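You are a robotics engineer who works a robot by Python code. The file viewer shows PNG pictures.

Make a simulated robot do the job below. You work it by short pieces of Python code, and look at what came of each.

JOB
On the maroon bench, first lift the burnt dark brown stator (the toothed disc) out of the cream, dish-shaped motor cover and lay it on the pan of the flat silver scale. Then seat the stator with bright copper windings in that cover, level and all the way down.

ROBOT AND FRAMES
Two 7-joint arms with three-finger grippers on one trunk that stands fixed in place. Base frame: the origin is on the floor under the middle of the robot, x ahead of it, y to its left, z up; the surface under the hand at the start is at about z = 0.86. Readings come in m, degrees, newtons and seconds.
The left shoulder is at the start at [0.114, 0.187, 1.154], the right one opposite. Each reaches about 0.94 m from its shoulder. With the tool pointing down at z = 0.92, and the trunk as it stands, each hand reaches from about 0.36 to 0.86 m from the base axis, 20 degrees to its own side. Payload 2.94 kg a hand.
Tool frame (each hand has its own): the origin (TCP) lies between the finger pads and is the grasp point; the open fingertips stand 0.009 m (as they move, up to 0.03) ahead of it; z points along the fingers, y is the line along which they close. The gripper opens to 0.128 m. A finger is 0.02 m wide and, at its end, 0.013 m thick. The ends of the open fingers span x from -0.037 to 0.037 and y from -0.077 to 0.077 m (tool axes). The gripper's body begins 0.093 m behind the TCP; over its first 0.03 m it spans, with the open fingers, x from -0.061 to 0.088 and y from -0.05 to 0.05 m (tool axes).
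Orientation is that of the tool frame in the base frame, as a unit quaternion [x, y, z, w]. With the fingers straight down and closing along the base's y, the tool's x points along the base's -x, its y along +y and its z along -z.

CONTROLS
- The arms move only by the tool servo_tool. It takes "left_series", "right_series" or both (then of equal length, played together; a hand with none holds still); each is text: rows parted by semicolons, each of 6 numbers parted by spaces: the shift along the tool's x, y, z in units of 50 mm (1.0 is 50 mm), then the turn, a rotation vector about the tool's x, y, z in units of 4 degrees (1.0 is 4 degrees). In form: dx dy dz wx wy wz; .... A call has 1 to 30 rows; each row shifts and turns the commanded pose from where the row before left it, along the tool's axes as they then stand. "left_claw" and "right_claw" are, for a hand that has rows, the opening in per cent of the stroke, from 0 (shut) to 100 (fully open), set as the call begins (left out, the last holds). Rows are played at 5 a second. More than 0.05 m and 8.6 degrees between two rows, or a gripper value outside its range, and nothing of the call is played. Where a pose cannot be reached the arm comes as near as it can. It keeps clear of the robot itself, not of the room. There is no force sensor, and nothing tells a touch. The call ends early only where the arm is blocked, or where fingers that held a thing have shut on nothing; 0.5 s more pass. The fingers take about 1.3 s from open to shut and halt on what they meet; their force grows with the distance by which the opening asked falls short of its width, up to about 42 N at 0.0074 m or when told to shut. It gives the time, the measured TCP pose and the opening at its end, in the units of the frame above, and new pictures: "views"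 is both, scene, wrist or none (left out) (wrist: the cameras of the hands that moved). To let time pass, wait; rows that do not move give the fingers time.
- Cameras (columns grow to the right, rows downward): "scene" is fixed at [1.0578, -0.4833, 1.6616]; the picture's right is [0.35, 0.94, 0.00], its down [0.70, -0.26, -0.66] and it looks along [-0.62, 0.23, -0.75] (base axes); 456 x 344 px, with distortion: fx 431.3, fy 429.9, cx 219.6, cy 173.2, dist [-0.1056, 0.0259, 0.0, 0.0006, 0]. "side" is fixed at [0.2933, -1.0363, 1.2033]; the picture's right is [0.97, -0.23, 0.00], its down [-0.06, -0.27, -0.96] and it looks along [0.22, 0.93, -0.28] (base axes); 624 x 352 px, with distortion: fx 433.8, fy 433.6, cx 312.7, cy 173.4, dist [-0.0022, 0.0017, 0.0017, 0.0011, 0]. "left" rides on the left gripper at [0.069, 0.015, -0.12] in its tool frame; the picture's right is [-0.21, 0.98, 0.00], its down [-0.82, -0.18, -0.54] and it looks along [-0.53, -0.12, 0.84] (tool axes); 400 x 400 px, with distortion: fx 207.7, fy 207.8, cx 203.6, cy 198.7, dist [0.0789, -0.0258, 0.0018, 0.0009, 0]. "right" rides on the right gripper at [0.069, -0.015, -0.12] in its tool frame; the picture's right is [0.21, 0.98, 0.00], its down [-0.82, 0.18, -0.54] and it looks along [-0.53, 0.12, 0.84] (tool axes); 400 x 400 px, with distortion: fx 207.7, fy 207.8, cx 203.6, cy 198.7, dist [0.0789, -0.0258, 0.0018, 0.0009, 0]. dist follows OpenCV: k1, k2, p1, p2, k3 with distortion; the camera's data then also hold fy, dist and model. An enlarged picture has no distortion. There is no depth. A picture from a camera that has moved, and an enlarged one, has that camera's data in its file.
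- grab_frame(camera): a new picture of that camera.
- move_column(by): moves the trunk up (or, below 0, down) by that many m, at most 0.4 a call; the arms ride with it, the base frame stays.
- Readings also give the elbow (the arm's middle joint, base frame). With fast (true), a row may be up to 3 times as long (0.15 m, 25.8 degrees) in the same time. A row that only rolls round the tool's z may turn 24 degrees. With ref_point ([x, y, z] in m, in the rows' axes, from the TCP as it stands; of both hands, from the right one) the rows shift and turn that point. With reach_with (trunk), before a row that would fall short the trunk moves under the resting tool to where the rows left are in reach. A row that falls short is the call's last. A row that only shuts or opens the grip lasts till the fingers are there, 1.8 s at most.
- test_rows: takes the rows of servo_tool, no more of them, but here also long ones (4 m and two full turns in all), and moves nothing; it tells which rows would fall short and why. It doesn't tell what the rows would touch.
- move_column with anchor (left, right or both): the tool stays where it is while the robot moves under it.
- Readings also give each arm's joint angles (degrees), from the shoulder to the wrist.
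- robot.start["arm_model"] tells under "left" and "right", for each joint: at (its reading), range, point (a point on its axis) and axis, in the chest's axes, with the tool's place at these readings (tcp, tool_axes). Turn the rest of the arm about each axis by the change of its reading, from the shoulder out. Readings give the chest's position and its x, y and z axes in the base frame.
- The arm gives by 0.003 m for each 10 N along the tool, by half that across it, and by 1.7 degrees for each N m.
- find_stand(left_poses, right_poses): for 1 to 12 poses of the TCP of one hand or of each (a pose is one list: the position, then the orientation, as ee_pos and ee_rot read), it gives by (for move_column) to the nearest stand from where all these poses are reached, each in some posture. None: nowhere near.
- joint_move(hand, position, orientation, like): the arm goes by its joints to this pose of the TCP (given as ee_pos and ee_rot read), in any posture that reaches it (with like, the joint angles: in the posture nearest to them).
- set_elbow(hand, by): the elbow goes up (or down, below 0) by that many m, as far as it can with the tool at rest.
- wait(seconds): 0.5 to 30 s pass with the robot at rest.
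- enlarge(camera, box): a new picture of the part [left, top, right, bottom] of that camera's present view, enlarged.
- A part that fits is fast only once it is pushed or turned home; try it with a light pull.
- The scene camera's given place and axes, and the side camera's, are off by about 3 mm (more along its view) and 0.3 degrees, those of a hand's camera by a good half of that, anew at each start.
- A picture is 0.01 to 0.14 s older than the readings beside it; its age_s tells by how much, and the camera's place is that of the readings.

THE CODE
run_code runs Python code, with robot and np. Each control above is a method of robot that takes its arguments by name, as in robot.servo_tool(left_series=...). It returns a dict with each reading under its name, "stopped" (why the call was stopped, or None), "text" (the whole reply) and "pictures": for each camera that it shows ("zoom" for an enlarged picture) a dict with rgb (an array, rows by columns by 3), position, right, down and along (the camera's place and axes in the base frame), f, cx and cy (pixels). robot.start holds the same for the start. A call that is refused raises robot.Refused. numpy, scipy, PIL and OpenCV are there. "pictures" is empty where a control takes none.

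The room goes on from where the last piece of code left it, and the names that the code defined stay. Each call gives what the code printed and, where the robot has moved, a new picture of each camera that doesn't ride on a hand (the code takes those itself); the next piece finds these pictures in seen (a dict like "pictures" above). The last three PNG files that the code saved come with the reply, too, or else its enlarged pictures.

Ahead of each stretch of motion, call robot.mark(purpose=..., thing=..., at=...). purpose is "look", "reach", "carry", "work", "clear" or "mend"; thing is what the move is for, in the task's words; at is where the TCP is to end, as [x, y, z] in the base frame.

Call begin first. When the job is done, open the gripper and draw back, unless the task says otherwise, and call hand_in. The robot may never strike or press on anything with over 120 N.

Request:
begin()

```text
The code runs in /workdir/runs/start0.
time_s: 0.0
left_ee_pos: [0.5439, -0.0116, 1.2049]
left_ee_rot: [-0.001, 1.0, 0.001, 0.0]
left_gripper_width: 0.1282
left_joint angles: [137.8, 48.6, -59.3, 86.1, 110.0, -115.2, 75.9]
left_elbow: [0.4397, 0.2697, 1.2908]
right_ee_pos: [0.4342, -0.5173, 1.0834]
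right_ee_rot: [0.0, 1.0, 0.0, 0.001]
right_gripper_width: 0.1282
right_joint angles: [3.0, 95.8, 55.4, 96.9, 98.4, -115.2, 13.5]
right_elbow: [0.1355, -0.5571, 1.1724]
trunk travel left (down, up): [-0.348, 0.199]
chest position: [0.0662, 0.0005, 1.1423]
chest axes: [[0.8469, -0.0002, -0.5318], [0.0002, 1.0, 0.0], [0.5318, -0.0001, 0.8469]]
at 0 s; pictures: scene, side
```

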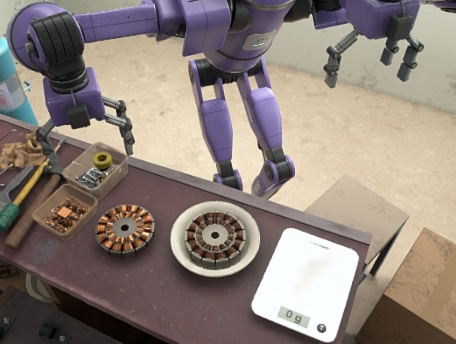

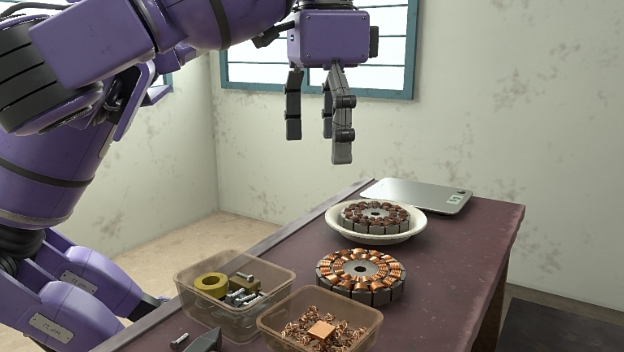

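```python
print(robot.start.keys())
print(robot.start['text'])
print(robot.start['arm_model'])
from PIL import Image
def save(p,name): Image.fromarray(p['rgb']).save(name)
z1=robot.enlarge(camera='scene',box=[160,185,275,290])['pictures']['zoom']
z2=robot.enlarge(camera='side',box=[305,180,445,260])['pictures']['zoom']
z3=robot.enlarge(camera='side',box=[300,235,430,315])['pictures']['zoom']
for z in (z1,z2,z3): print({k:(v if k!='rgb' else v.shape) for k,v in z.items()})
save(z1,'z1.png');save(z2,'z2.png');save(z3,'z3.png')
```

```text
dict_keys(['stopped', 'text', 'time_s', 'left_ee_pos', 'left_ee_rot', 'left_gripper_width', 'left_joint angles', 'left_elbow', 'right_ee_pos', 'right_ee_rot', 'right_gripper_width', 'right_joint angles', 'right_elbow', 'trunk travel left (down, up)', 'chest position', 'chest axes', 'pictures', 'arm_model'])
time_s: 0.0
left_ee_pos: [0.5439, -0.0116, 1.2049]
left_ee_rot: [-0.001, 1.0, 0.001, 0.0]
left_gripper_width: 0.1282
left_joint angles: [137.8, 48.6, -59.3, 86.1, 110.0, -115.2, 75.9]
left_elbow: [0.4397, 0.2697, 1.2908]
right_ee_pos: [0.4342, -0.5173, 1.0834]
right_ee_rot: [0.0, 1.0, 0.0, 0.001]
right_gripper_width: 0.1282
right_joint angles: [3.0, 95.8, 55.4, 96.9, 98.4, -115.2, 13.5]
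right_elbow: [0.1355, -0.5571, 1.1724]
trunk travel left (down, up): [-0.348, 0.199]
chest position: [0.0662, 0.0005, 1.1423]
chest axes: [[0.8469, -0.0002, -0.5318], [0.0002, 1.0, 0.0], [0.5318, -0.0001, 0.8469]]
{'left': {'at': [137.85, 48.6, -59.3, 86.09, 110.01, -115.17, 75.9], 'range': [[-66.0, 170.0], [-23.0, 147.0], [-147.0, 147.0], [2.0, 144.0], [-164.0, 164.0], [-115.0, 115.0], [-172.0, 172.0]], 'point': [[0.02, 0.1256, 0.0], [0.0345, 0.1875, 0.0359], [0.097, 0.2214, 0.1187], [0.2405, 0.2725, 0.3253], [0.2544, 0.1898, 0.3995], [0.2456, -0.0106, 0.5089], [0.2749, -0.0106, 0.4623]], 'axis': [[0.0, -0.9553, -0.2955], [-0.7413, -0.1983, 0.6412], [-0.5728, -0.311, -0.7584], [0.816, -0.304, -0.4916], [0.0385, 0.8772, -0.4786], [-0.8211, -0.2452, -0.5154], [-0.5318, 0.0006, 0.8469]], 'slides': [False, False, False, False, False, False, False], 'tcp': [0.3722, -0.0107, 0.3073], 'tool_axes': [[-0.8469, -0.0016, -0.5318], [-0.001, 1.0, -0.0014], [0.5318, -0.0006, -0.8469]]}, 'right': {'at': [2.99, 95.83, 55.44, 96.9, 98.44, -115.16, 13.48], 'range': [[-66.0, 170.0], [-23.0, 147.0], [-147.0, 147.0], [2.0, 144.0], [-164.0, 164.0], [-115.0, 115.0], [-172.0, 172.0]], 'point': [[0.02, -0.1256, 0.0], [0.0211, -0.1986, 0.0], [0.0223, -0.3072, 0.0112], [0.0413, -0.5578, 0.0636], [0.0994, -0.5657, 0.159], [0.2181, -0.5175, 0.3482], [0.2473, -0.5175, 0.3016]], 'axis': [[0.0, -0.9553, 0.2955], [-0.9986, -0.0154, -0.0499], [0.0103, -0.9947, 0.1018], [-0.8515, 0.0447, 0.5225], [0.5193, 0.2109, 0.8282], [0.1973, -0.9725, 0.1239], [0.5318, 0.0, -0.8469]], 'slides': [False, False, False, False, False, False, False], 'tcp': [0.3446, -0.5175, 0.1466], 'tool_axes': [[-0.8469, 0.0002, -0.5318], [0.0001, 1.0, 0.0001], [0.5318, 0.0, -0.8469]]}}
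{'position': array([ 1.0578, -0.4833,  1.6616]), 'right': array([0.3476, 0.9376, 0.    ]), 'down': array([ 0.7022, -0.2604, -0.6626]), 'along': array([-0.6213,  0.2304, -0.749 ]), 'f': 1404.6, 'cx': 234.9, 'cy': -38.8, 'age_s': 0.028, 'rgb': (347, 456, 3)}
{'position': array([ 0.2933, -1.0363,  1.2033]), 'right': array([ 0.973 , -0.2308,  0.    ]), 'down': array([-0.0641, -0.2703, -0.9607]), 'along': array([ 0.2217,  0.9347, -0.2778]), 'f': 1896.7, 'cx': 39.8, 'cy': -28.5, 'age_s': 0.037, 'rgb': (350, 624, 3)}
{'position': array([ 0.2933, -1.0363,  1.2033]), 'right': array([ 0.973 , -0.2308,  0.    ]), 'down': array([-0.0641, -0.2703, -0.9607]), 'along': array([ 0.2217,  0.9347, -0.2778]), 'f': 1898.6, 'cx': 83.4, 'cy': -269.1, 'age_s': 0.037, 'rgb': (350, 624, 3)}
at 0 s; pictures: z1.png, z2.png, z3.png
```

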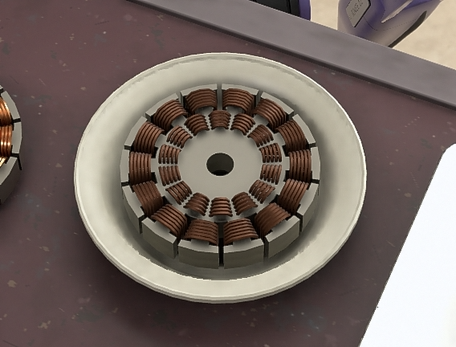

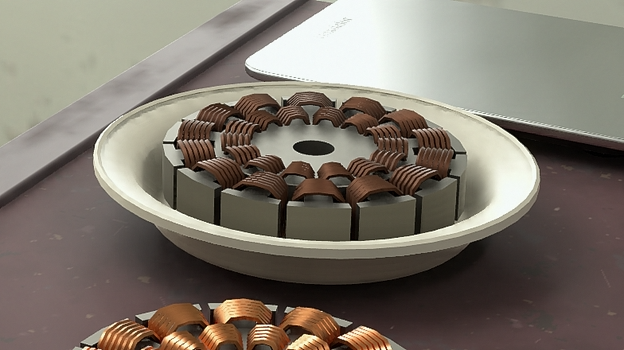

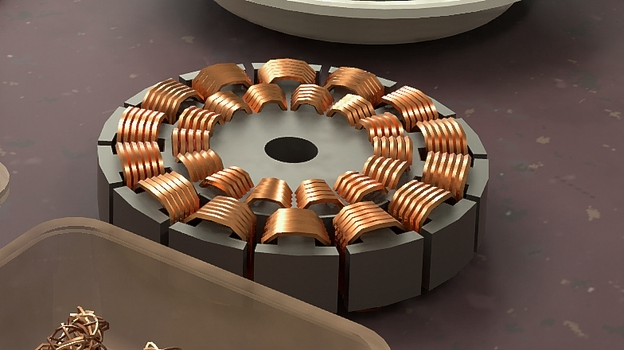

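```python
L0=robot.grab_frame(camera='left')['pictures']['left']
R0=robot.grab_frame(camera='right')['pictures']['right']
for z in (L0,R0): print({k:(v if k!='rgb' else v.shape) for k,v in z.items()})
z4=robot.enlarge(camera='scene',box=[85,195,165,265])['pictures']['zoom']
def saveup(p,name,s=2):
    im=Image.fromarray(p['rgb']); im.resize((im.width*s,im.height*s),Image.LANCZOS).save(name)
saveup(L0,'l.png');saveup(R0,'r.png');saveup(z4,'z4.png')
```

```text
{'position': array([0.4757, 0.0037, 1.3246]), 'right': array([ 0.2119,  0.9773, -0.0024]), 'down': array([ 0.8221, -0.1769,  0.5412]), 'along': array([ 0.5285, -0.1166, -0.8409]), 'f': 207.7, 'cx': 203.6, 'cy': 198.7, 'fy': 207.8, 'dist': array([ 0.0789, -0.0258,  0.0018,  0.0009,  0.    ]), 'model': 'radial', 'age_s': 0.029, 'rgb': (400, 400, 3)}
{'position': array([ 0.3654, -0.5333,  1.2037]), 'right': array([-0.2136,  0.9769,  0.0011]), 'down': array([0.8218, 0.1791, 0.5408]), 'along': array([ 0.5281,  0.1164, -0.8412]), 'f': 207.7, 'cx': 203.6, 'cy': 198.7, 'fy': 207.8, 'dist': array([ 0.0789, -0.0258,  0.0018,  0.0009,  0.    ]), 'model': 'radial', 'age_s': 0.02, 'rgb': (400, 400, 3)}
at 0 s; pictures: l.png, r.png, z4.png
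```

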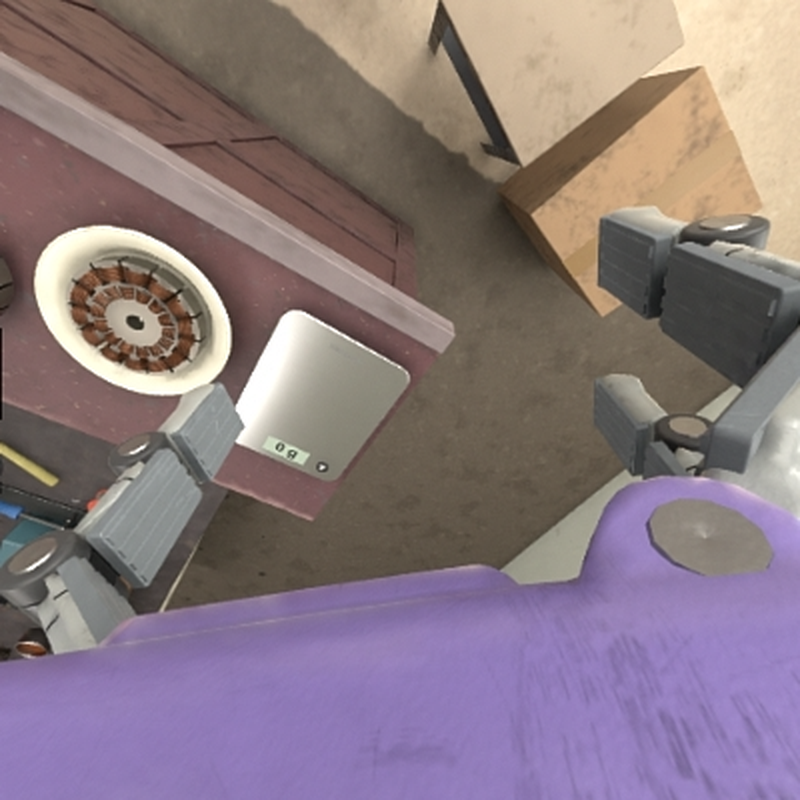

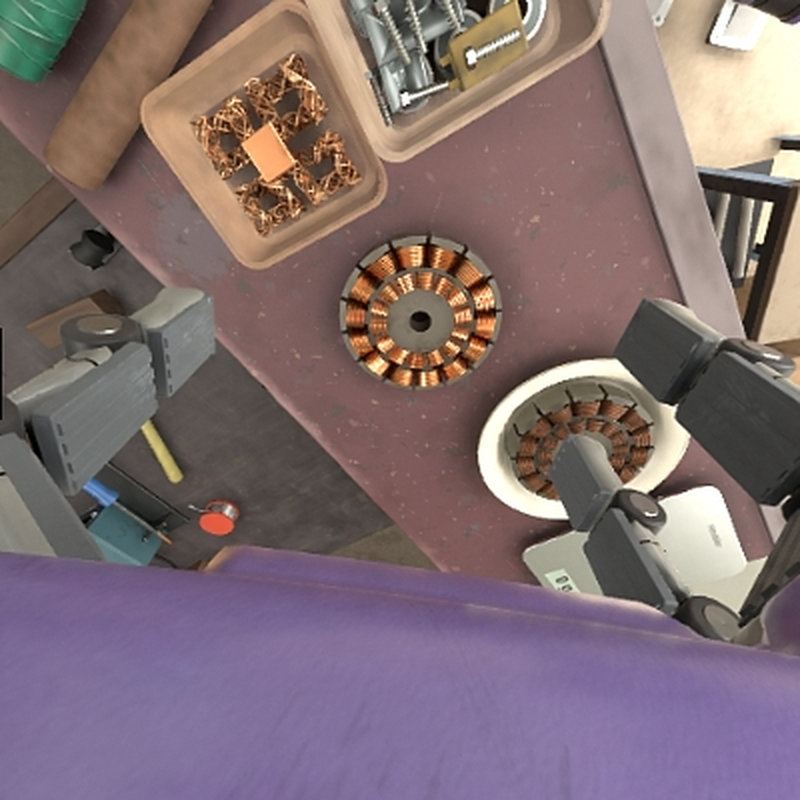

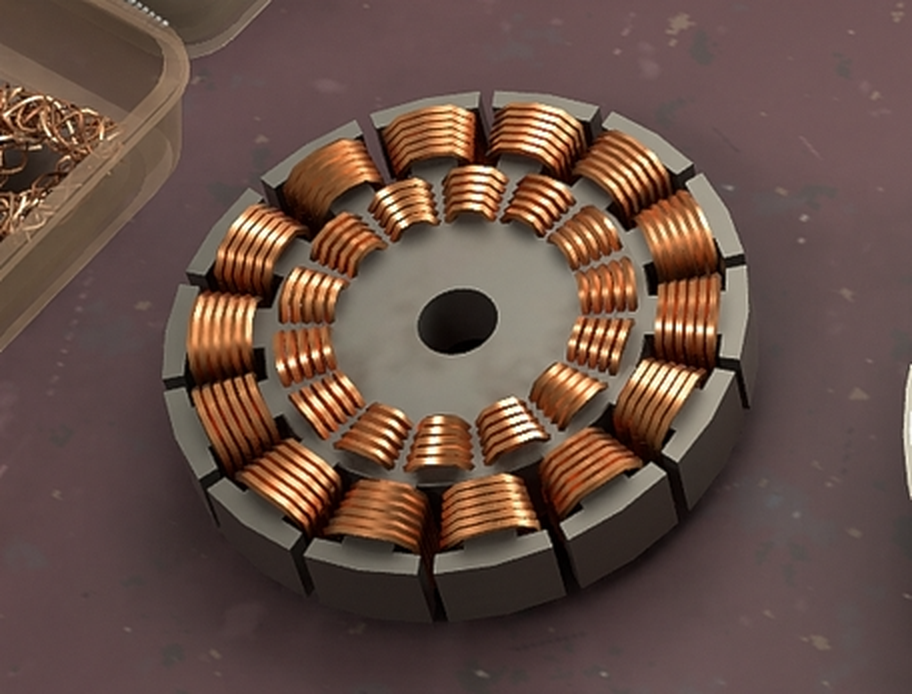

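```python
import cv2
from scipy.spatial.transform import Rotation as Rot
from scipy.optimize import least_squares
def ray(p,u,v):
    fy=p.get('fy',p['f'])
    if p.get('dist') is not None:
        K=np.array([[p['f'],0,p['cx']],[0,fy,p['cy']],[0,0,1.]])
        x,y=cv2.undistortPoints(np.array([[[u,v]]],float),K,np.array(p['dist'],float))[0,0]
    else: x,y=(u-p['cx'])/p['f'],(v-p['cy'])/fy
    d=x*np.array(p['right'])+y*np.array(p['down'])+np.array(p['along'])
    return np.array(p['position'],float),d/np.linalg.norm(d)
def proj(p,P):
    P=np.atleast_2d(P)-np.array(p['position'])
    c=np.stack([P@p['right'],P@p['down'],P@p['along']],1)
    fy=p.get('fy',p['f'])
    K=np.array([[p['f'],0,p['cx']],[0,fy,p['cy']],[0,0,1.]])
    d=np.array(p['dist'],float) if p.get('dist') is not None else np.zeros(5)
    return cv2.projectPoints(c,np.zeros(3),np.zeros(3),K,d)[0][:,0]
def tri(*obs):
    A=np.zeros((3,3));b=np.zeros(3);rs=[]
    for p,u,v in obs:
        o,d=ray(p,u,v);M=np.eye(3)-np.outer(d,d);A+=M;b+=M@o;rs.append((o,M))
    X=np.linalg.solve(A,b)
    return X,[round(float(np.linalg.norm(M@(X-o))),4) for o,M in rs]
def onz(p,u,v,z):
    o,d=ray(p,u,v);return o+d*(z-o[2])/d[2]
np.set_printoptions(precision=4,suppress=True)
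print('old',tri((z1,220,163),(z2,313.5,148),(L0,67.5,161)))
print('new',tri((z4,228.5,160),(z3,291,150),(R0,210,160.3)))
zl=robot.enlarge(camera='left',box=[10,100,125,215])['pictures']['zoom']
zr=robot.enlarge(camera='right',box=[160,105,260,205])['pictures']['zoom']
zr2=robot.enlarge(camera='right',box=[230,160,350,280])['pictures']['zoom']
saveup(zl,'a.png');saveup(zr,'b.png');saveup(zr2,'c.png')
```

```text
old (array([ 0.5865, -0.3175,  0.9017]), [0.0011, 0.0009, 0.0014])
new (array([ 0.4921, -0.494 ,  0.8888]), [0.0013, 0.0024, 0.003])
at 0 s; pictures: a.png, b.png, c.png
```

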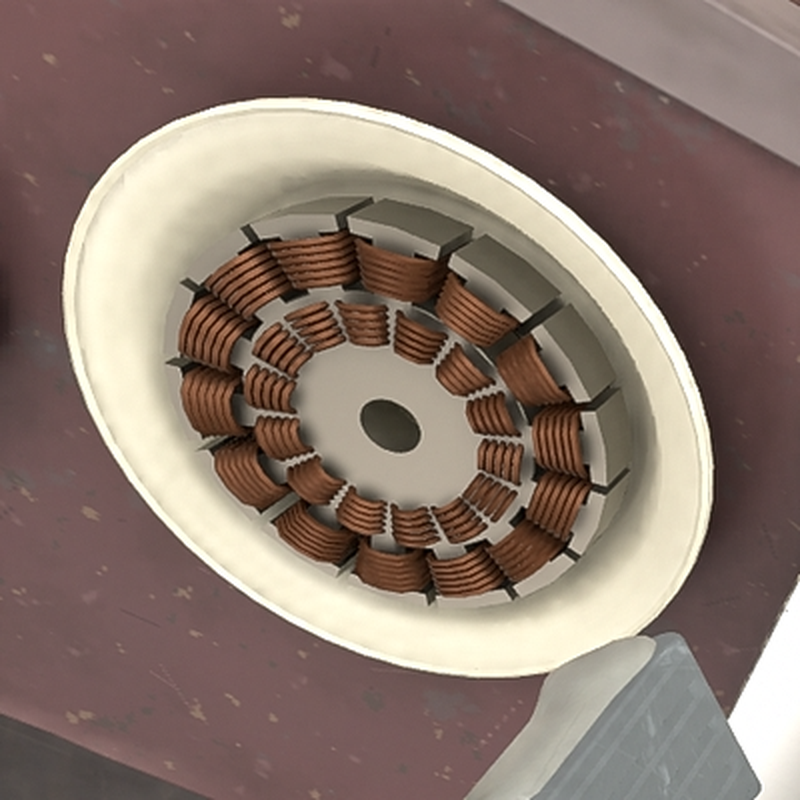

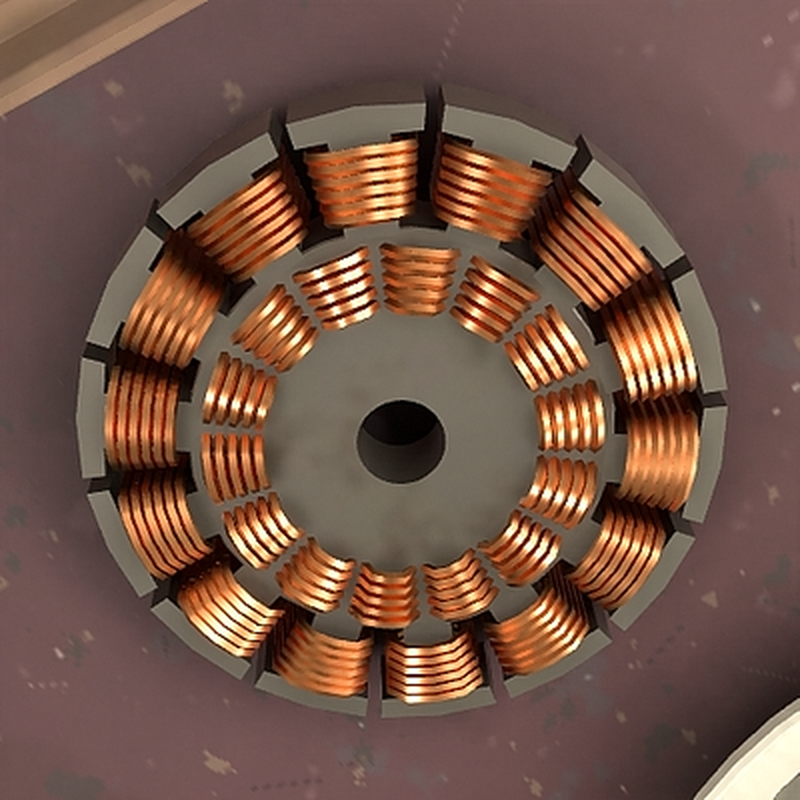

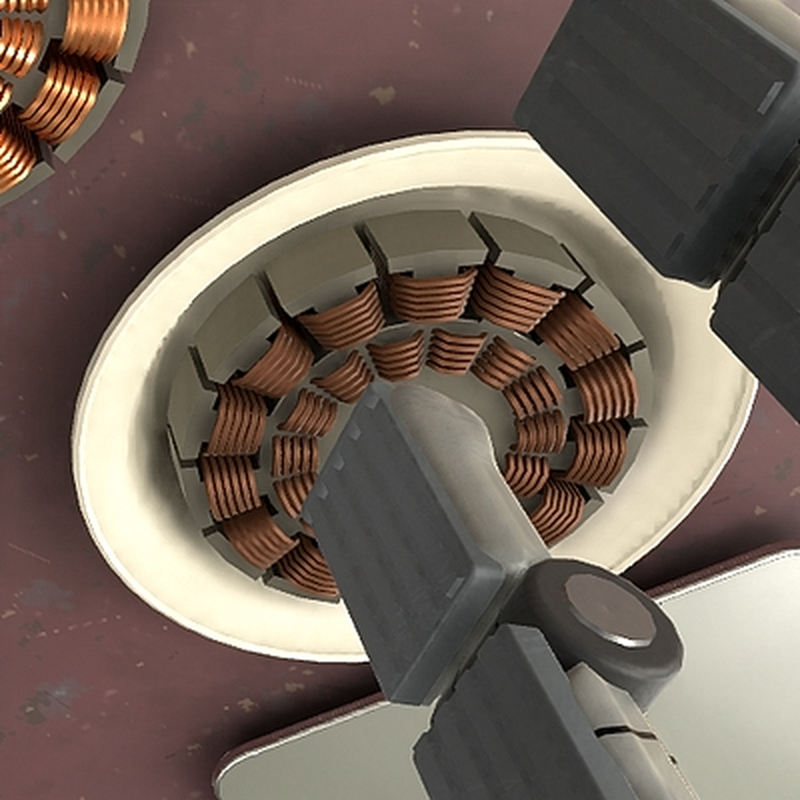

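```python
h=lambda u,v:((u+.5)/2-.5,(v+.5)/2-.5)
Co,r=tri((z1,220,163),(z2,313.5,148),(zl,*h(390,425)));print(Co,r)
Cn,r=tri((z4,*h(457,321)),(z3,291,150),(zr,*h(401,441)));print(Cn,r)
print(tri((z3,291,150),(zr,*h(401,441))),tri((z4,*h(457,321)),(zr,*h(401,441))),tri((z4,*h(457,321)),(z3,291,150)))
# new stator top-edge in zr
pts=[(77,410),(87,490),(155,608),(256,688),(365,716),(497,700),(612,636),(694,536),(727,407),(690,270),(575,165),(441,107),(288,125),(147,228)]
for z in (0.885,0.889,0.893):
    c=onz(zr,*h(401,441),z)
    print(z,c,[round(float(np.linalg.norm(onz(zr,*h(*p),z)-c)),4) for p in pts])
pts=[(163,350),(215,480),(305,565),(420,577),(550,530),(660,466),(745,370),(748,270),(695,170),(600,108),(480,92),(372,115),(255,190)]
z=0.889
c=onz(z4,*h(457,321),z);print(c,[round(float(np.linalg.norm(onz(z4,*h(*p),z)-c)),4) for p in pts])
pts=[(97,148),(489,158),(168,228),(255,252),(340,253),(424,235)]
c=onz(z3,291,150,z);print(c,[round(float(np.linalg.norm(onz(z3,*p,z)-c)),4) for p in pts])
z=0.9017
pts=[(162,143),(467,152),(221,193),(287,202),(351,205),(415,197)]
c=onz(z2,313.5,148,z);print(c,[round(float(np.linalg.norm(onz(z2,*p,z)-c)),4) for p in pts])
pts=[(120,160),(320,160),(222,246),(220,84)]
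c=onz(z1,220,163,z);print(c,[round(float(np.linalg.norm(onz(z1,*p,z)-c)),4) for p in pts])
```

```text
[ 0.5865 -0.3176  0.9018] [0.0011, 0.001, 0.0014]
[ 0.4923 -0.494   0.8889] [0.0012, 0.0022, 0.0027]
(array([ 0.4909, -0.4957,  0.8911]), [0.0021, 0.0021]) (array([ 0.4909, -0.4941,  0.8853]), [0.0007, 0.0007]) (array([ 0.4941, -0.4932,  0.8901]), [0.0002, 0.0002])
0.885 [ 0.4911 -0.4948  0.885 ] [0.0655, 0.0655, 0.0648, 0.0661, 0.0659, 0.0654, 0.0649, 0.0654, 0.0657, 0.065, 0.0628, 0.0649, 0.0652, 0.0649]
0.889 [ 0.4895 -0.4952  0.889 ] [0.0647, 0.0647, 0.064, 0.0652, 0.0651, 0.0645, 0.0641, 0.0646, 0.0649, 0.0641, 0.062, 0.0641, 0.0644, 0.0641]
0.893 [ 0.488  -0.4957  0.893 ] [0.0639, 0.0639, 0.0632, 0.0644, 0.0643, 0.0637, 0.0633, 0.0637, 0.064, 0.0633, 0.0612, 0.0633, 0.0636, 0.0633]
[ 0.4935 -0.4933  0.889 ] [0.0643, 0.0618, 0.0663, 0.065, 0.0603, 0.0621, 0.0665, 0.0647, 0.0636, 0.064, 0.0639, 0.0636, 0.0625]
[ 0.4947 -0.4911  0.889 ] [0.0656, 0.066, 0.0663, 0.0661, 0.0647, 0.0646]
[ 0.5858 -0.3166  0.9017] [0.0655, 0.0656, 0.067, 0.0622, 0.0627, 0.0637]
[ 0.586  -0.3185  0.9017] [0.0642, 0.0642, 0.0602, 0.0627]
at 0 s; pictures: none, as the robot has not moved
```

```python
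f1=robot.enlarge(camera='side',box=[245,80,395,170])['pictures']['zoom']
f2=robot.enlarge(camera='right',box=[260,135,400,275])['pictures']['zoom']
f3=robot.enlarge(camera='right',box=[20,120,130,230])['pictures']['zoom']
saveup(f1,'a.png');saveup(f2,'b.png');saveup(f3,'c.png')
```

```text
at 0 s; pictures: a.png, b.png, c.png
```

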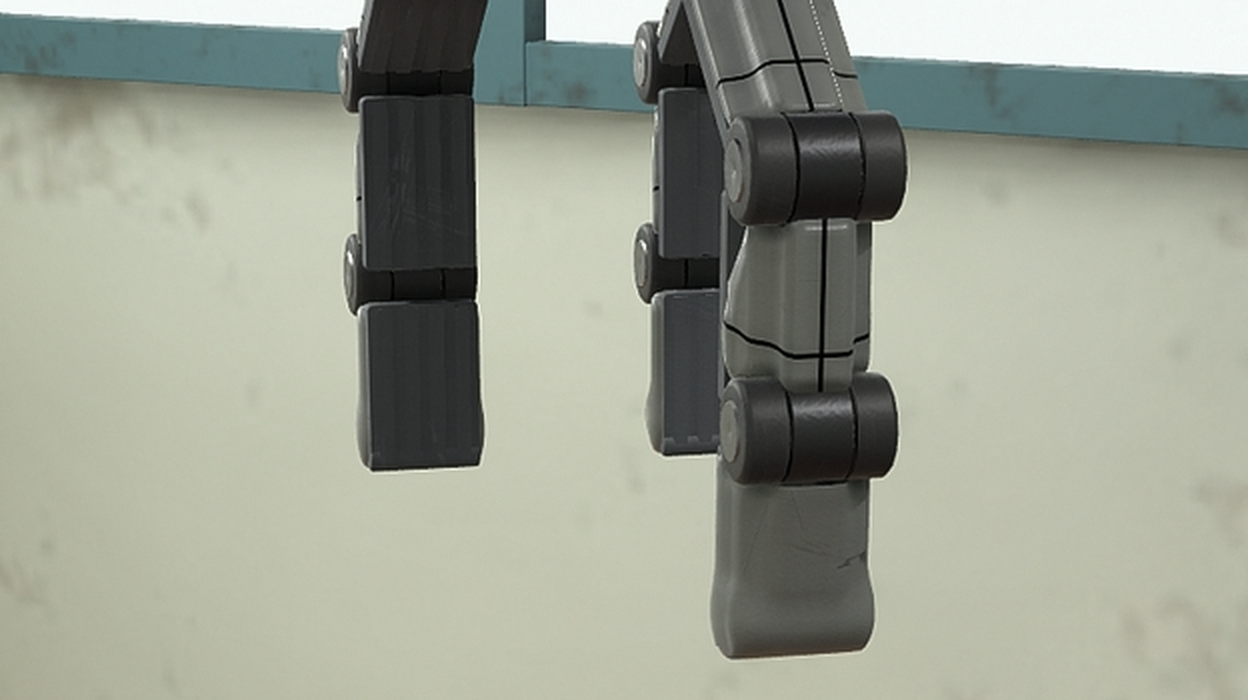

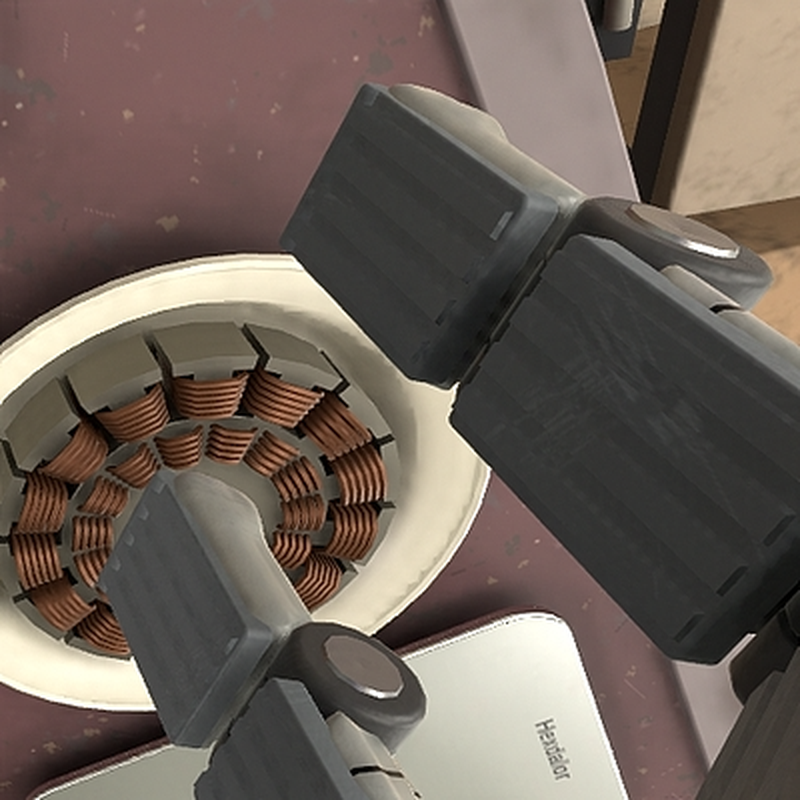

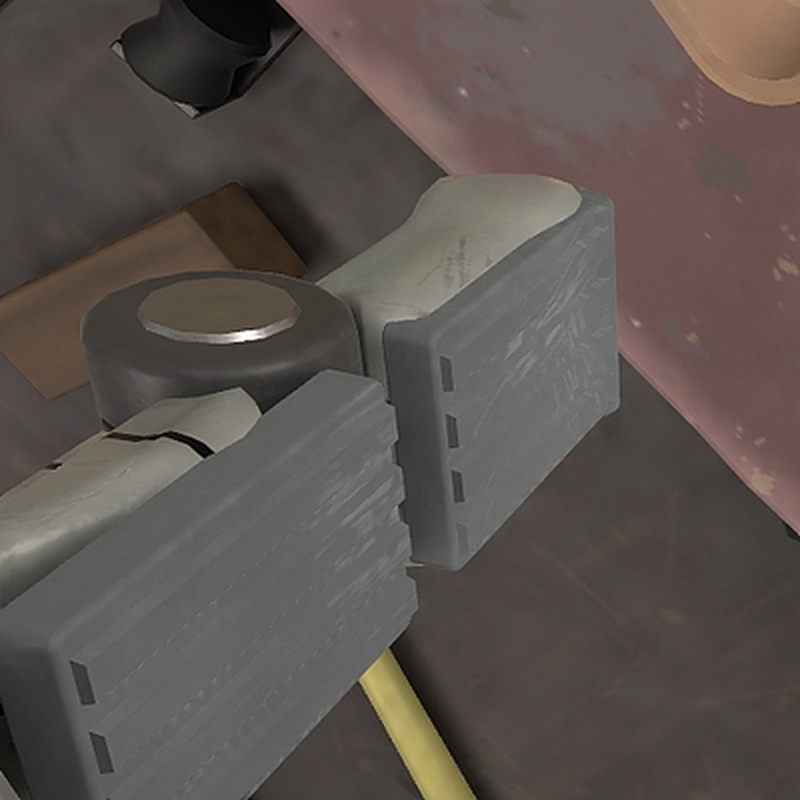

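```python
S=robot.start
Rr=Rot.from_quat(S['right_ee_rot']).as_matrix();pr=np.array(S['right_ee_pos'])
tool=lambda X:Rr.T@(X-pr)
for nm,a,b in [('near outer',(372,469),(362,88)),('near inner',(479,465),(281,246)),('far inner',(664,454),(160,472)),('near top outer',(368,308),(527,200)),('near top inner',(476,305),(410,376))]:
    X,r=tri((f1,*h(*a)),(f2,*h(*b)));print(nm,tool(X),r)
def ony(p,u,v,y):
    o,d=ray(p,u,v);o=tool(o);d=Rr.T@d;return o+d*(y-o[1])/d[1]
for b in [(362,88),(281,246),(160,472),(97,588),(527,200),(410,376),(250,640),(172,742)]: print(ony(f2,*h(*b),0.0641))
for b in [(612,200),(619,405),(435,335),(460,566)]: print(ony(f3,*h(*b),-0.0641))
```

```text
near outer [0.0398 0.0623 0.0026] [0.0009, 0.0009]
near inner [0.0203 0.0631 0.0032] [0.0011, 0.0011]
far inner [-0.0138  0.0634  0.0033] [0.0015, 0.0015]
near top outer [ 0.04    0.0629 -0.0261] [0.001, 0.001]
near top inner [ 0.0209  0.0632 -0.0255] [0.0014, 0.0014]
[0.04   0.0641 0.0054]
[0.0208 0.0641 0.0048]
[-0.013   0.0641  0.0048]
[-0.0341  0.0641  0.005 ]
[ 0.0407  0.0641 -0.0246]
[ 0.0217  0.0641 -0.0242]
[-0.0129  0.0641 -0.0254]
[-0.0319  0.0641 -0.0238]
[ 0.0144 -0.0641  0.0037]
[-0.0051 -0.0641  0.0039]
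[ 0.0156 -0.0641 -0.0265]
[-0.0031 -0.0641 -0.0262]
at 0 s; pictures: none, as the robot has not moved
```

```python
s1=robot.enlarge(camera='scene',box=[235,220,385,344])['pictures']['zoom']
s2=robot.enlarge(camera='side',box=[350,160,490,235])['pictures']['zoom']
s3=robot.enlarge(camera='left',box=[105,145,215,255])['pictures']['zoom']
saveup(s1,'a.png');saveup(s2,'b.png');saveup(s3,'c.png')
```

```text
at 0 s; pictures: a.png, b.png, c.png
```

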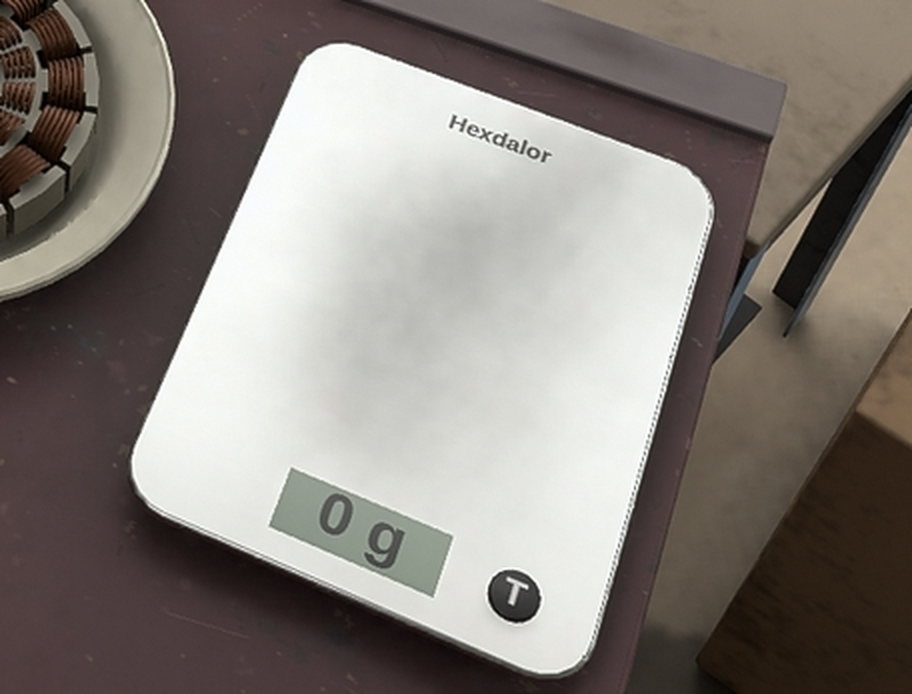

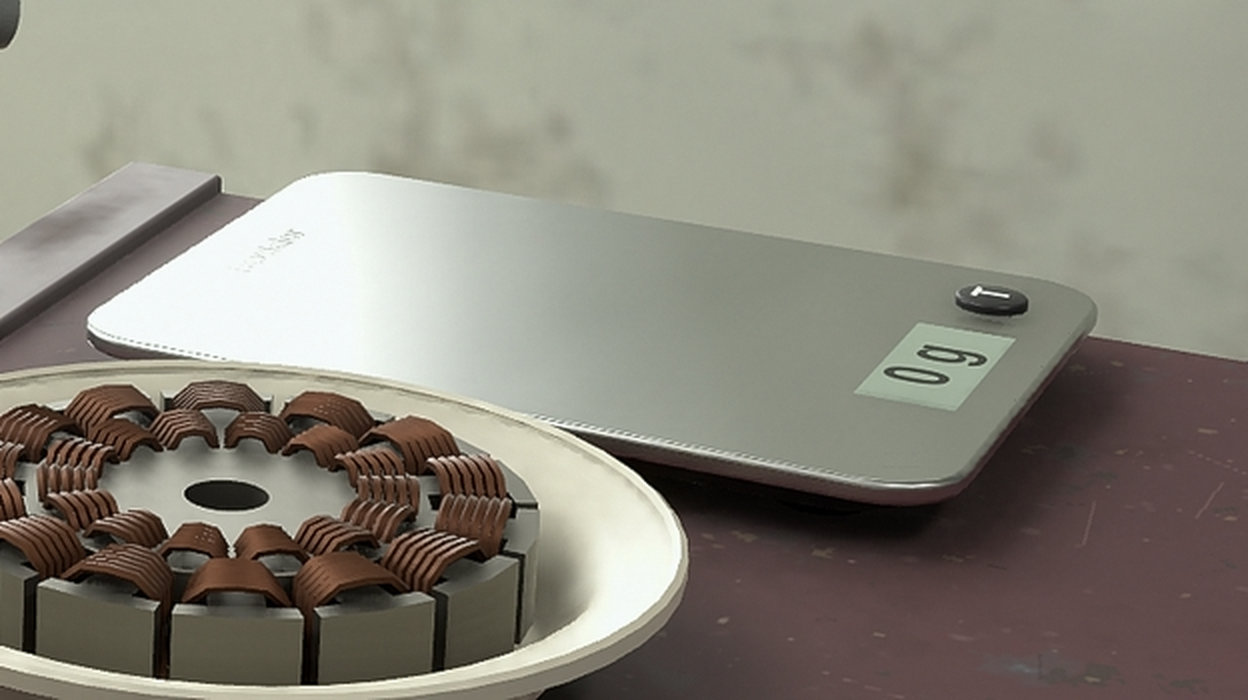

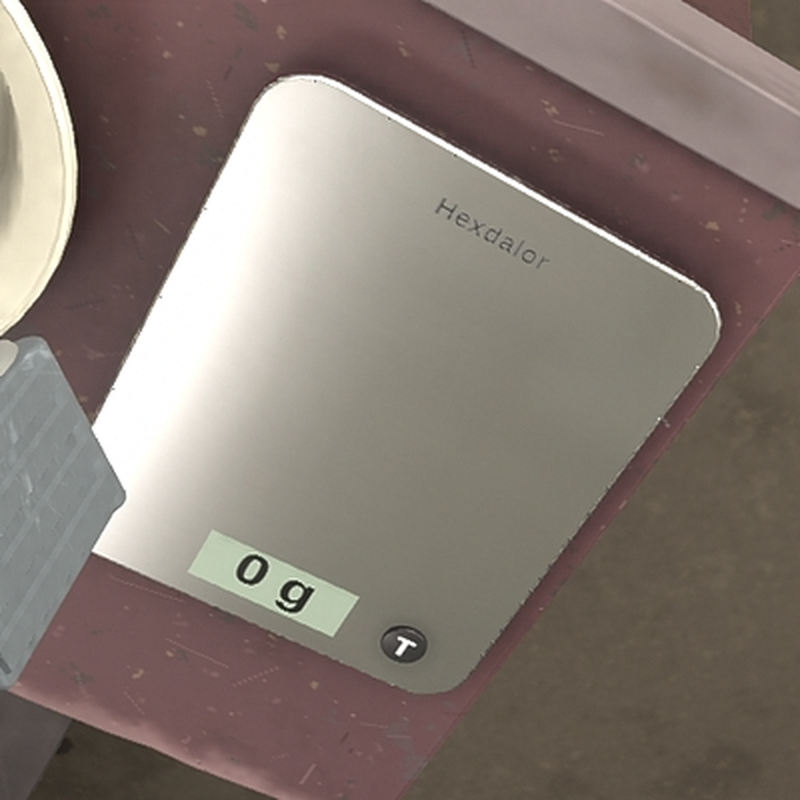

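```python
saveup(z1,'a.png');saveup(z2,'b.png');saveup(z3,'c.png')
```

```text
at 0 s; pictures: a.png, b.png, c.png
```

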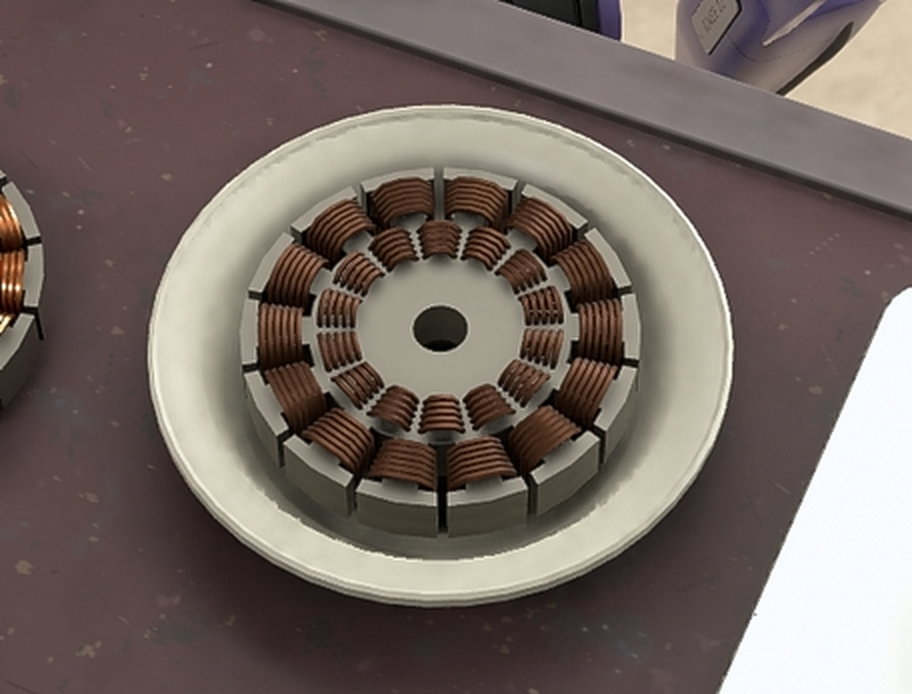

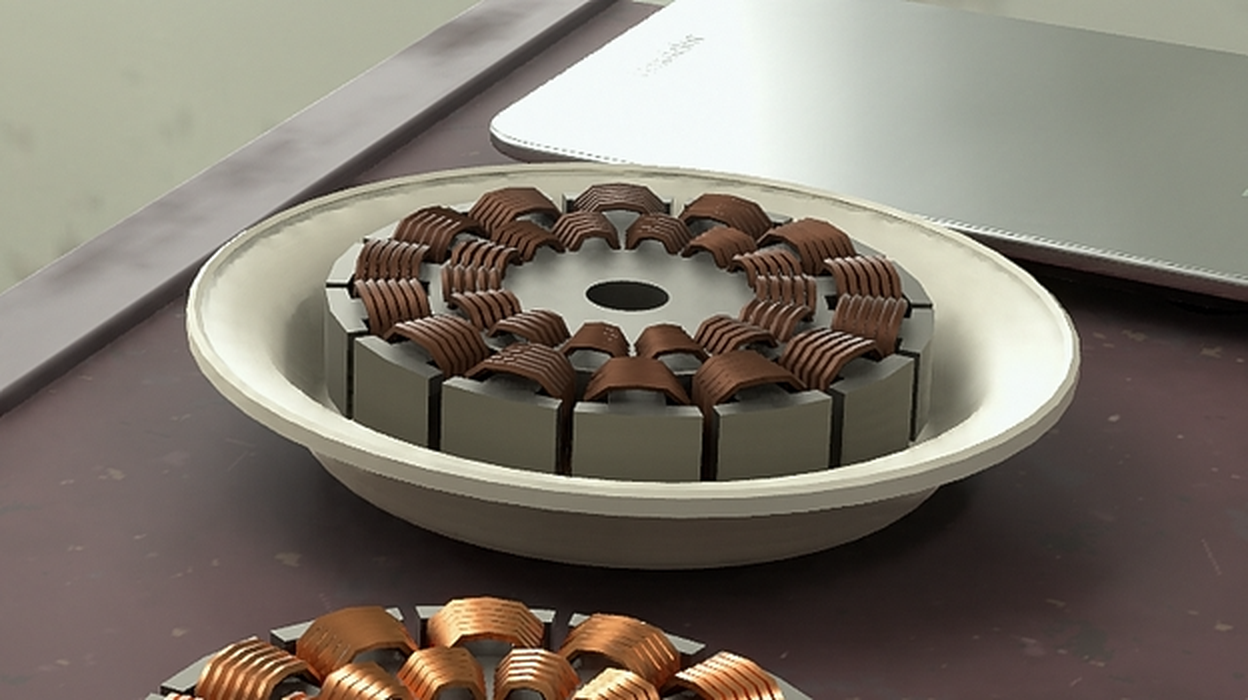

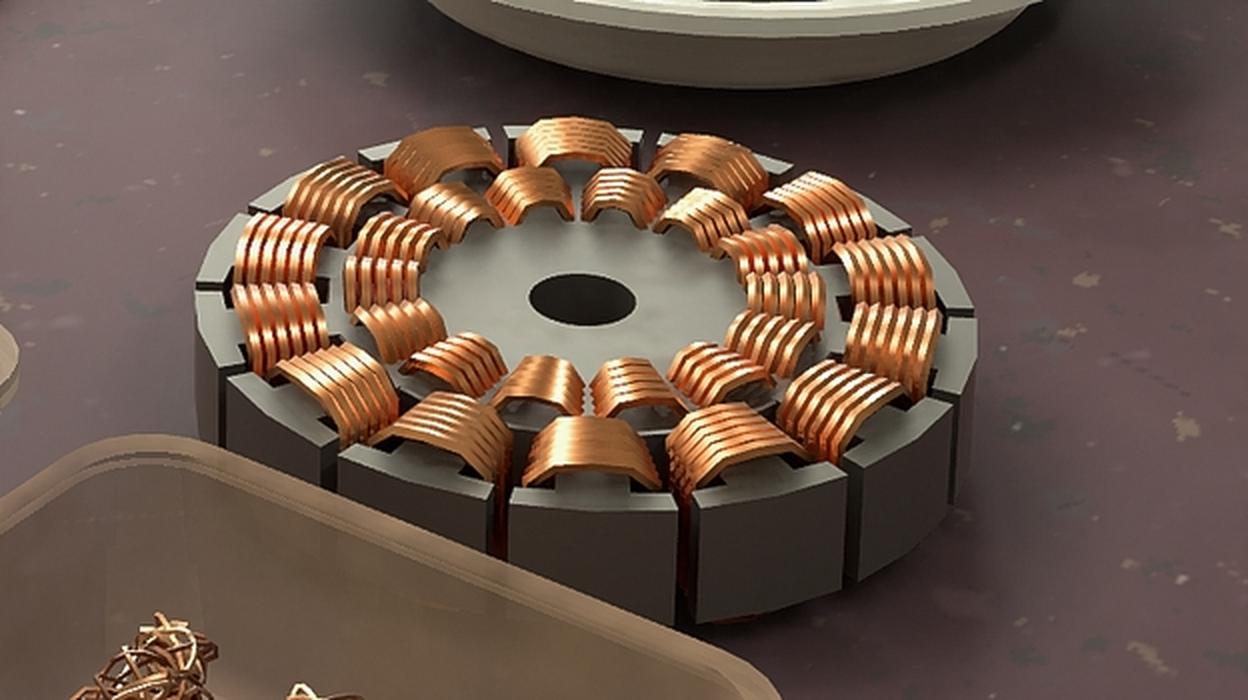

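```python
def cam_corr(p,e):
    # e: 6 errors in the camera's own axes
    M=np.stack([p['right'],p['down'],p['along']],1)
    U,_,Vt=np.linalg.svd(M);M=U@Vt
    M2=M@Rot.from_rotvec(e[3:]).as_matrix()
    q=dict(p);q['position']=np.array(p['position'])+M@e[:3];q['right'],q['down'],q['along']=M2.T
    return q
def corners(c,R,ph,a,dz=0):
    k=np.arange(15)*2*np.pi/15+ph
    an=np.stack([k-a,k+a],1).ravel()
    return np.stack([c[0]+R*np.cos(an),c[1]+R*np.sin(an),np.full(30,c[2]+dz)],1)
H=lambda L:np.array([h(*x) for x in L])
OBS=[ # cam, pic, stator, corner pts, hole centre
('scene',z1,'o',H([(356,494),(438,506),(447,506),(528,487),(535,483),(598,437),(603,430),(637,368),(348,491),(285,447),(279,441),(245,373),(435,167),(444,167),(516,181),(525,184),(587,223),(593,229),(631,287),(634,295),(358,185),(366,182),(290,229),(249,291)]),h(440,328.5)),
('side',z2,'o',H([(354,339),(429,378),(442,382),(559,404),(574,405),(702,408),(716,408),(832,393),(845,390),(914,358),(326,286),(933,309)]),h(627,296)),
('left',zl,'o',H([(246,238),(337,218),(348,218),(440,247),(449,252),(524,311),(533,318),(590,402),(594,411),(608,486)]),h(390,425.5)),
('scene',z4,'n',H([(305,564),(420,577),(434,572),(551,545),(564,540),(659,467),(667,460),(731,372),(738,362),(746,266),(744,255),(600,107),(494,91),(480,92),(372,115),(359,120),(262,178),(253,187),(189,274),(180,286),(164,376)]),h(457.5,321)),
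('side',z3,'n',H([(227,378),(322,447),(338,453),(488,501),(509,504),(677,509),(698,508),(843,477),(859,468),(953,404),(963,394),(977,320),(975,309),(196,291),(197,281),(502,125),(643,129)]),h(582,299.5)),
('right',zr,'n',H([(82,358),(86,478),(89,493),(147,594),(156,608),(244,683),(257,689),(366,716),(381,718),(496,701),(610,639),(622,629),(694,536),(700,522),(727,406),(725,391),(441,106),(425,104),(288,123),(272,130),(146,227),(85,343)]),h(401,441.5)),
]
PTS=[[('scene',s1,h(*a)),('side',s2,h(*b)),('left',s3,h(*c))] for a,b,c in [((291,467),(854,394),(212,530)),((454,534),(919,321),(359,597)),((434,597),(1016,338),(333,637)),((269,527),(955,411),(188,573))]]
cams=['scene','side','left','right'];sig={'scene':(.002,.0035),'side':(.002,.0035),'left':(.0012,.002),'right':(.0012,.002)}
def phase(p,pts,c):
    an=[np.arctan2(*(onz(p,*x,c[2])-c)[[1,0]]) for x in pts]
    return np.angle(np.mean(np.exp(15j*np.array(an))))/15
x0=np.r_[np.zeros(24),Co,phase(z1,OBS[0][3],Co),Cn,phase(zr,OBS[5][3],Cn),.0647,.0647,.022,np.concatenate([tri(*[(p,*uv) for _,p,uv in o])[0] for o in PTS])]
def res(x):
    E={c:x[6*i:6*i+6] for i,c in enumerate(cams)};r=[]
    for c in cams: r+=list(E[c][:3]/sig[c][0]/np.array([1,1,1.7]))+list(E[c][3:]/sig[c][1])
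    for c,p,s,pts,hc in OBS:
        q=cam_corr(p,E[c]);st=x[24:28] if s=='o' else x[28:32];R=x[32] if s=='o' else x[33]
        m=proj(q,corners(st[:3],R,st[3],x[34]))
        for u in pts:
            d=m-u;r+=list(d[np.argmin((d**2).sum(1))]/.7)
        r+=list((proj(q,st[:3])[0]-hc)/.4)
    for i,o in enumerate(PTS):
        for c,p,uv in o: r+=list((proj(cam_corr(p,E[c]),x[35+3*i:38+3*i])[0]-uv)/.5)
    return np.array(r)
def res0(x):
    global OBS
    keep=OBS;OBS=[(c,p,s,[],hc) for c,p,s,pts,hc in keep];r=res(x);OBS=keep;return np.r_[r,(x-x0)[[27,31,32,33,34]]*1e4]
x1=least_squares(res0,x0,x_scale=.001).x
f=least_squares(res,x1,x_scale=.001,loss='soft_l1');x=f.x
sd=np.sqrt(np.diag(np.linalg.inv(f.jac.T@f.jac)))
print(x[:24].reshape(4,6));print(x[24:35],sd[24:35]);print(x[35:].reshape(-1,3));print(np.median(abs(f.fun)),np.sort(abs(f.fun))[-10:])
E={c:x[6*i:6*i+6] for i,c in enumerate(cams)};xBA=x.copy()
```

```text
[[-0.0001 -0.0005 -0.0032  0.0016 -0.0025 -0.0104]
 [-0.0006  0.0002  0.0167 -0.0089  0.0018 -0.0178]
 [ 0.     -0.0024 -0.0035 -0.0004 -0.0001  0.0047]
 [-0.0013  0.0013  0.0061 -0.0078  0.0008  0.0031]]
[ 0.5838 -0.3186  0.9004  0.1388  0.4946 -0.4952  0.8903  0.0682  0.0646
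  0.064   0.0954] [0.002  0.0014 0.0025 0.005  0.0018 0.0018 0.0023 0.0033 0.0003 0.0003
 0.0022]
[[ 0.7695 -0.2504  0.8837]
 [ 0.8111 -0.208   0.8846]
 [ 0.828  -0.2245  0.8847]
 [ 0.7863 -0.2667  0.8842]]
2.7392621804902717 [16.3348 16.3962 16.4156 17.6516 18.6573 18.6918 19.0061 20.3915 21.9566
 23.6413]
at 0 s; pictures: none, as the robot has not moved
```

```python
N=14
def corners(c,R,ph,a,dz=0):
    k=np.arange(N)*2*np.pi/N+ph
    an=np.stack([k-a,k+a],1).ravel()
    return np.stack([c[0]+R*np.cos(an),c[1]+R*np.sin(an),np.full(2*N,c[2]+dz)],1)
def phase(p,pts,c):
    an=[np.arctan2(*(onz(p,*x,c[2])-c)[[1,0]]) for x in pts]
    return np.angle(np.mean(np.exp(N*1j*np.array(an))))/N
x0[27]=phase(z1,OBS[0][3],Co);x0[31]=phase(zr,OBS[5][3],Cn)
x1=least_squares(res0,x0,x_scale=.001).x
f=least_squares(res,x1,x_scale=.001,loss='soft_l1');x=f.x
sd=np.sqrt(np.diag(np.linalg.inv(f.jac.T@f.jac)))
np.set_printoptions(precision=5,suppress=True)
print(x[:24].reshape(4,6));print(x[24:35],sd[24:35]);print(x[35:].reshape(-1,3));print(np.median(abs(f.fun)),np.sort(abs(f.fun))[-10:])
E={c:x[6*i:6*i+6] for i,c in enumerate(cams)};xBA=x.copy()
```

```text
[[ 0.00041 -0.00123 -0.00475  0.0004  -0.00254 -0.00146]
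 [-0.       0.00173  0.00677 -0.0036   0.00002  0.00301]
 [-0.00026 -0.00168 -0.00381  0.00464 -0.00082  0.00086]
 [-0.0007   0.00134  0.00213 -0.00014 -0.00125  0.00148]]
[ 0.58348 -0.31957  0.89879  0.1132   0.49189 -0.49577  0.88889  0.13578
  0.06434  0.06435  0.02497] [0.00165 0.00115 0.00213 0.0023  0.0015  0.00143 0.00206 0.00193 0.00027
 0.00027 0.00075]
[[ 0.76949 -0.25176  0.8808 ]
 [ 0.81155 -0.20925  0.88135]
 [ 0.82857 -0.22596  0.88108]
 [ 0.78643 -0.26831  0.88091]]
0.6949450109289401 [3.72898 3.83783 4.01175 4.12832 4.43552 4.61467 5.56718 6.11633 6.20603
 7.18061]
at 0 s; pictures: none, as the robot has not moved
```

```python
cz1,cz2,czl,cz3,cz4,czr,czr2=[cam_corr(p,E[c]) for p,c in [(z1,'scene'),(z2,'side'),(zl,'left'),(z3,'side'),(z4,'scene'),(zr,'right'),(zr2,'right')]]
Co=xBA[24:27];Cn=xBA[28:31]
def circ(c,R,n=720):
    a=np.linspace(0,2*np.pi,n,endpoint=False);return np.stack([c[0]+R*np.cos(a),c[1]+R*np.sin(a),np.full(n,c[2])],1)
def fitcirc(obs,x0):
    def r(x):
        out=[]
        for p,pts in obs:
            m=proj(p,circ(x[:3],x[3]))
            t=np.roll(m,-1,0)-np.roll(m,1,0);t/=np.linalg.norm(t,axis=1)[:,None]
            for u in pts:
                d=m-u;i=np.argmin((d**2).sum(1));out.append(d[i,0]*t[i,1]-d[i,1]*t[i,0])
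        return np.array(out)
    f=least_squares(r,x0,x_scale=.001,loss='soft_l1');return f.x,np.std(f.fun)
rim=[(cz2,H([(600,162),(400,183),(800,183),(1000,256),(240,236),(188,305),(1079,345),(640,502),(400,463),(900,470)])),
     (cz1,H([(440,104),(149,345),(733,345),(250,168),(640,172),(440,598)]))]
print('rim top',fitcirc(rim,[*Co,.094]))
# bottom of the cover, side view: front point
for z in (0.858,0.86,0.862): print(z,np.linalg.norm((onz(cz2,*h(640,569),z)-Co)[:2]))
# tooth height of the new stator
for a,b in [((698,508),(695,624)),((843,477),(841,590)),((859,468),(857,580))]:
    T=onz(cz3,*h(*a),Cn[2]);o,d=ray(cz3,*h(*b));t=((T-o)[:2]@d[:2])/(d[:2]@d[:2]);print('tooth bottom',o+t*d)
cs1=cam_corr(s1,E['scene'])
for uv in [(318,32),(722,182),(580,695),(120,492),(514,594),(500,140)]: print(onz(cs1,*h(*uv),0.881))
def over(p,curves,name,s=2):
    im=cv2.resize(p['rgb'],None,fx=s,fy=s,interpolation=cv2.INTER_CUBIC).copy()
    cols=[(255,0,0),(0,255,0),(0,128,255),(255,255,0),(255,0,255),(0,255,255)]
    for i,c in enumerate(curves):
        for u in (proj(p,c)+.5)*s-.5:
            if abs(u).max()<5000: cv2.circle(im,(int(round(u[0]*16)),int(round(u[1]*16))),16,cols[i%6],-1,cv2.LINE_AA,4)
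    Image.fromarray(im).save(name)
cv=[corners(Co,xBA[32],xBA[27],xBA[34]),corners(Co,xBA[32],xBA[27],xBA[34],-.0205)]
over(cz1,cv,'a.png');over(cz2,cv,'b.png');over(czr2,cv,'c.png')
```

```text
rim top (array([ 0.58345, -0.31948,  0.89449,  0.09424]), np.float64(1.3952841274686438))
0.858 0.049008839508004796
0.86 0.05319215793649526
0.862 0.05737864494243678
tooth bottom [ 0.48784 -0.56008  0.869  ]
tooth bottom [ 0.51269 -0.5573   0.86935]
tooth bottom [ 0.51609 -0.55551  0.86946]
[ 0.6039  -0.16001  0.881  ]
[ 0.72194 -0.04336  0.881  ]
[ 0.87464 -0.19573  0.881  ]
[ 0.75673 -0.31238  0.881  ]
[ 0.83703 -0.19958  0.881  ]
[ 0.67521 -0.11523  0.881  ]
at 0 s; pictures: a.png, b.png, c.png
```

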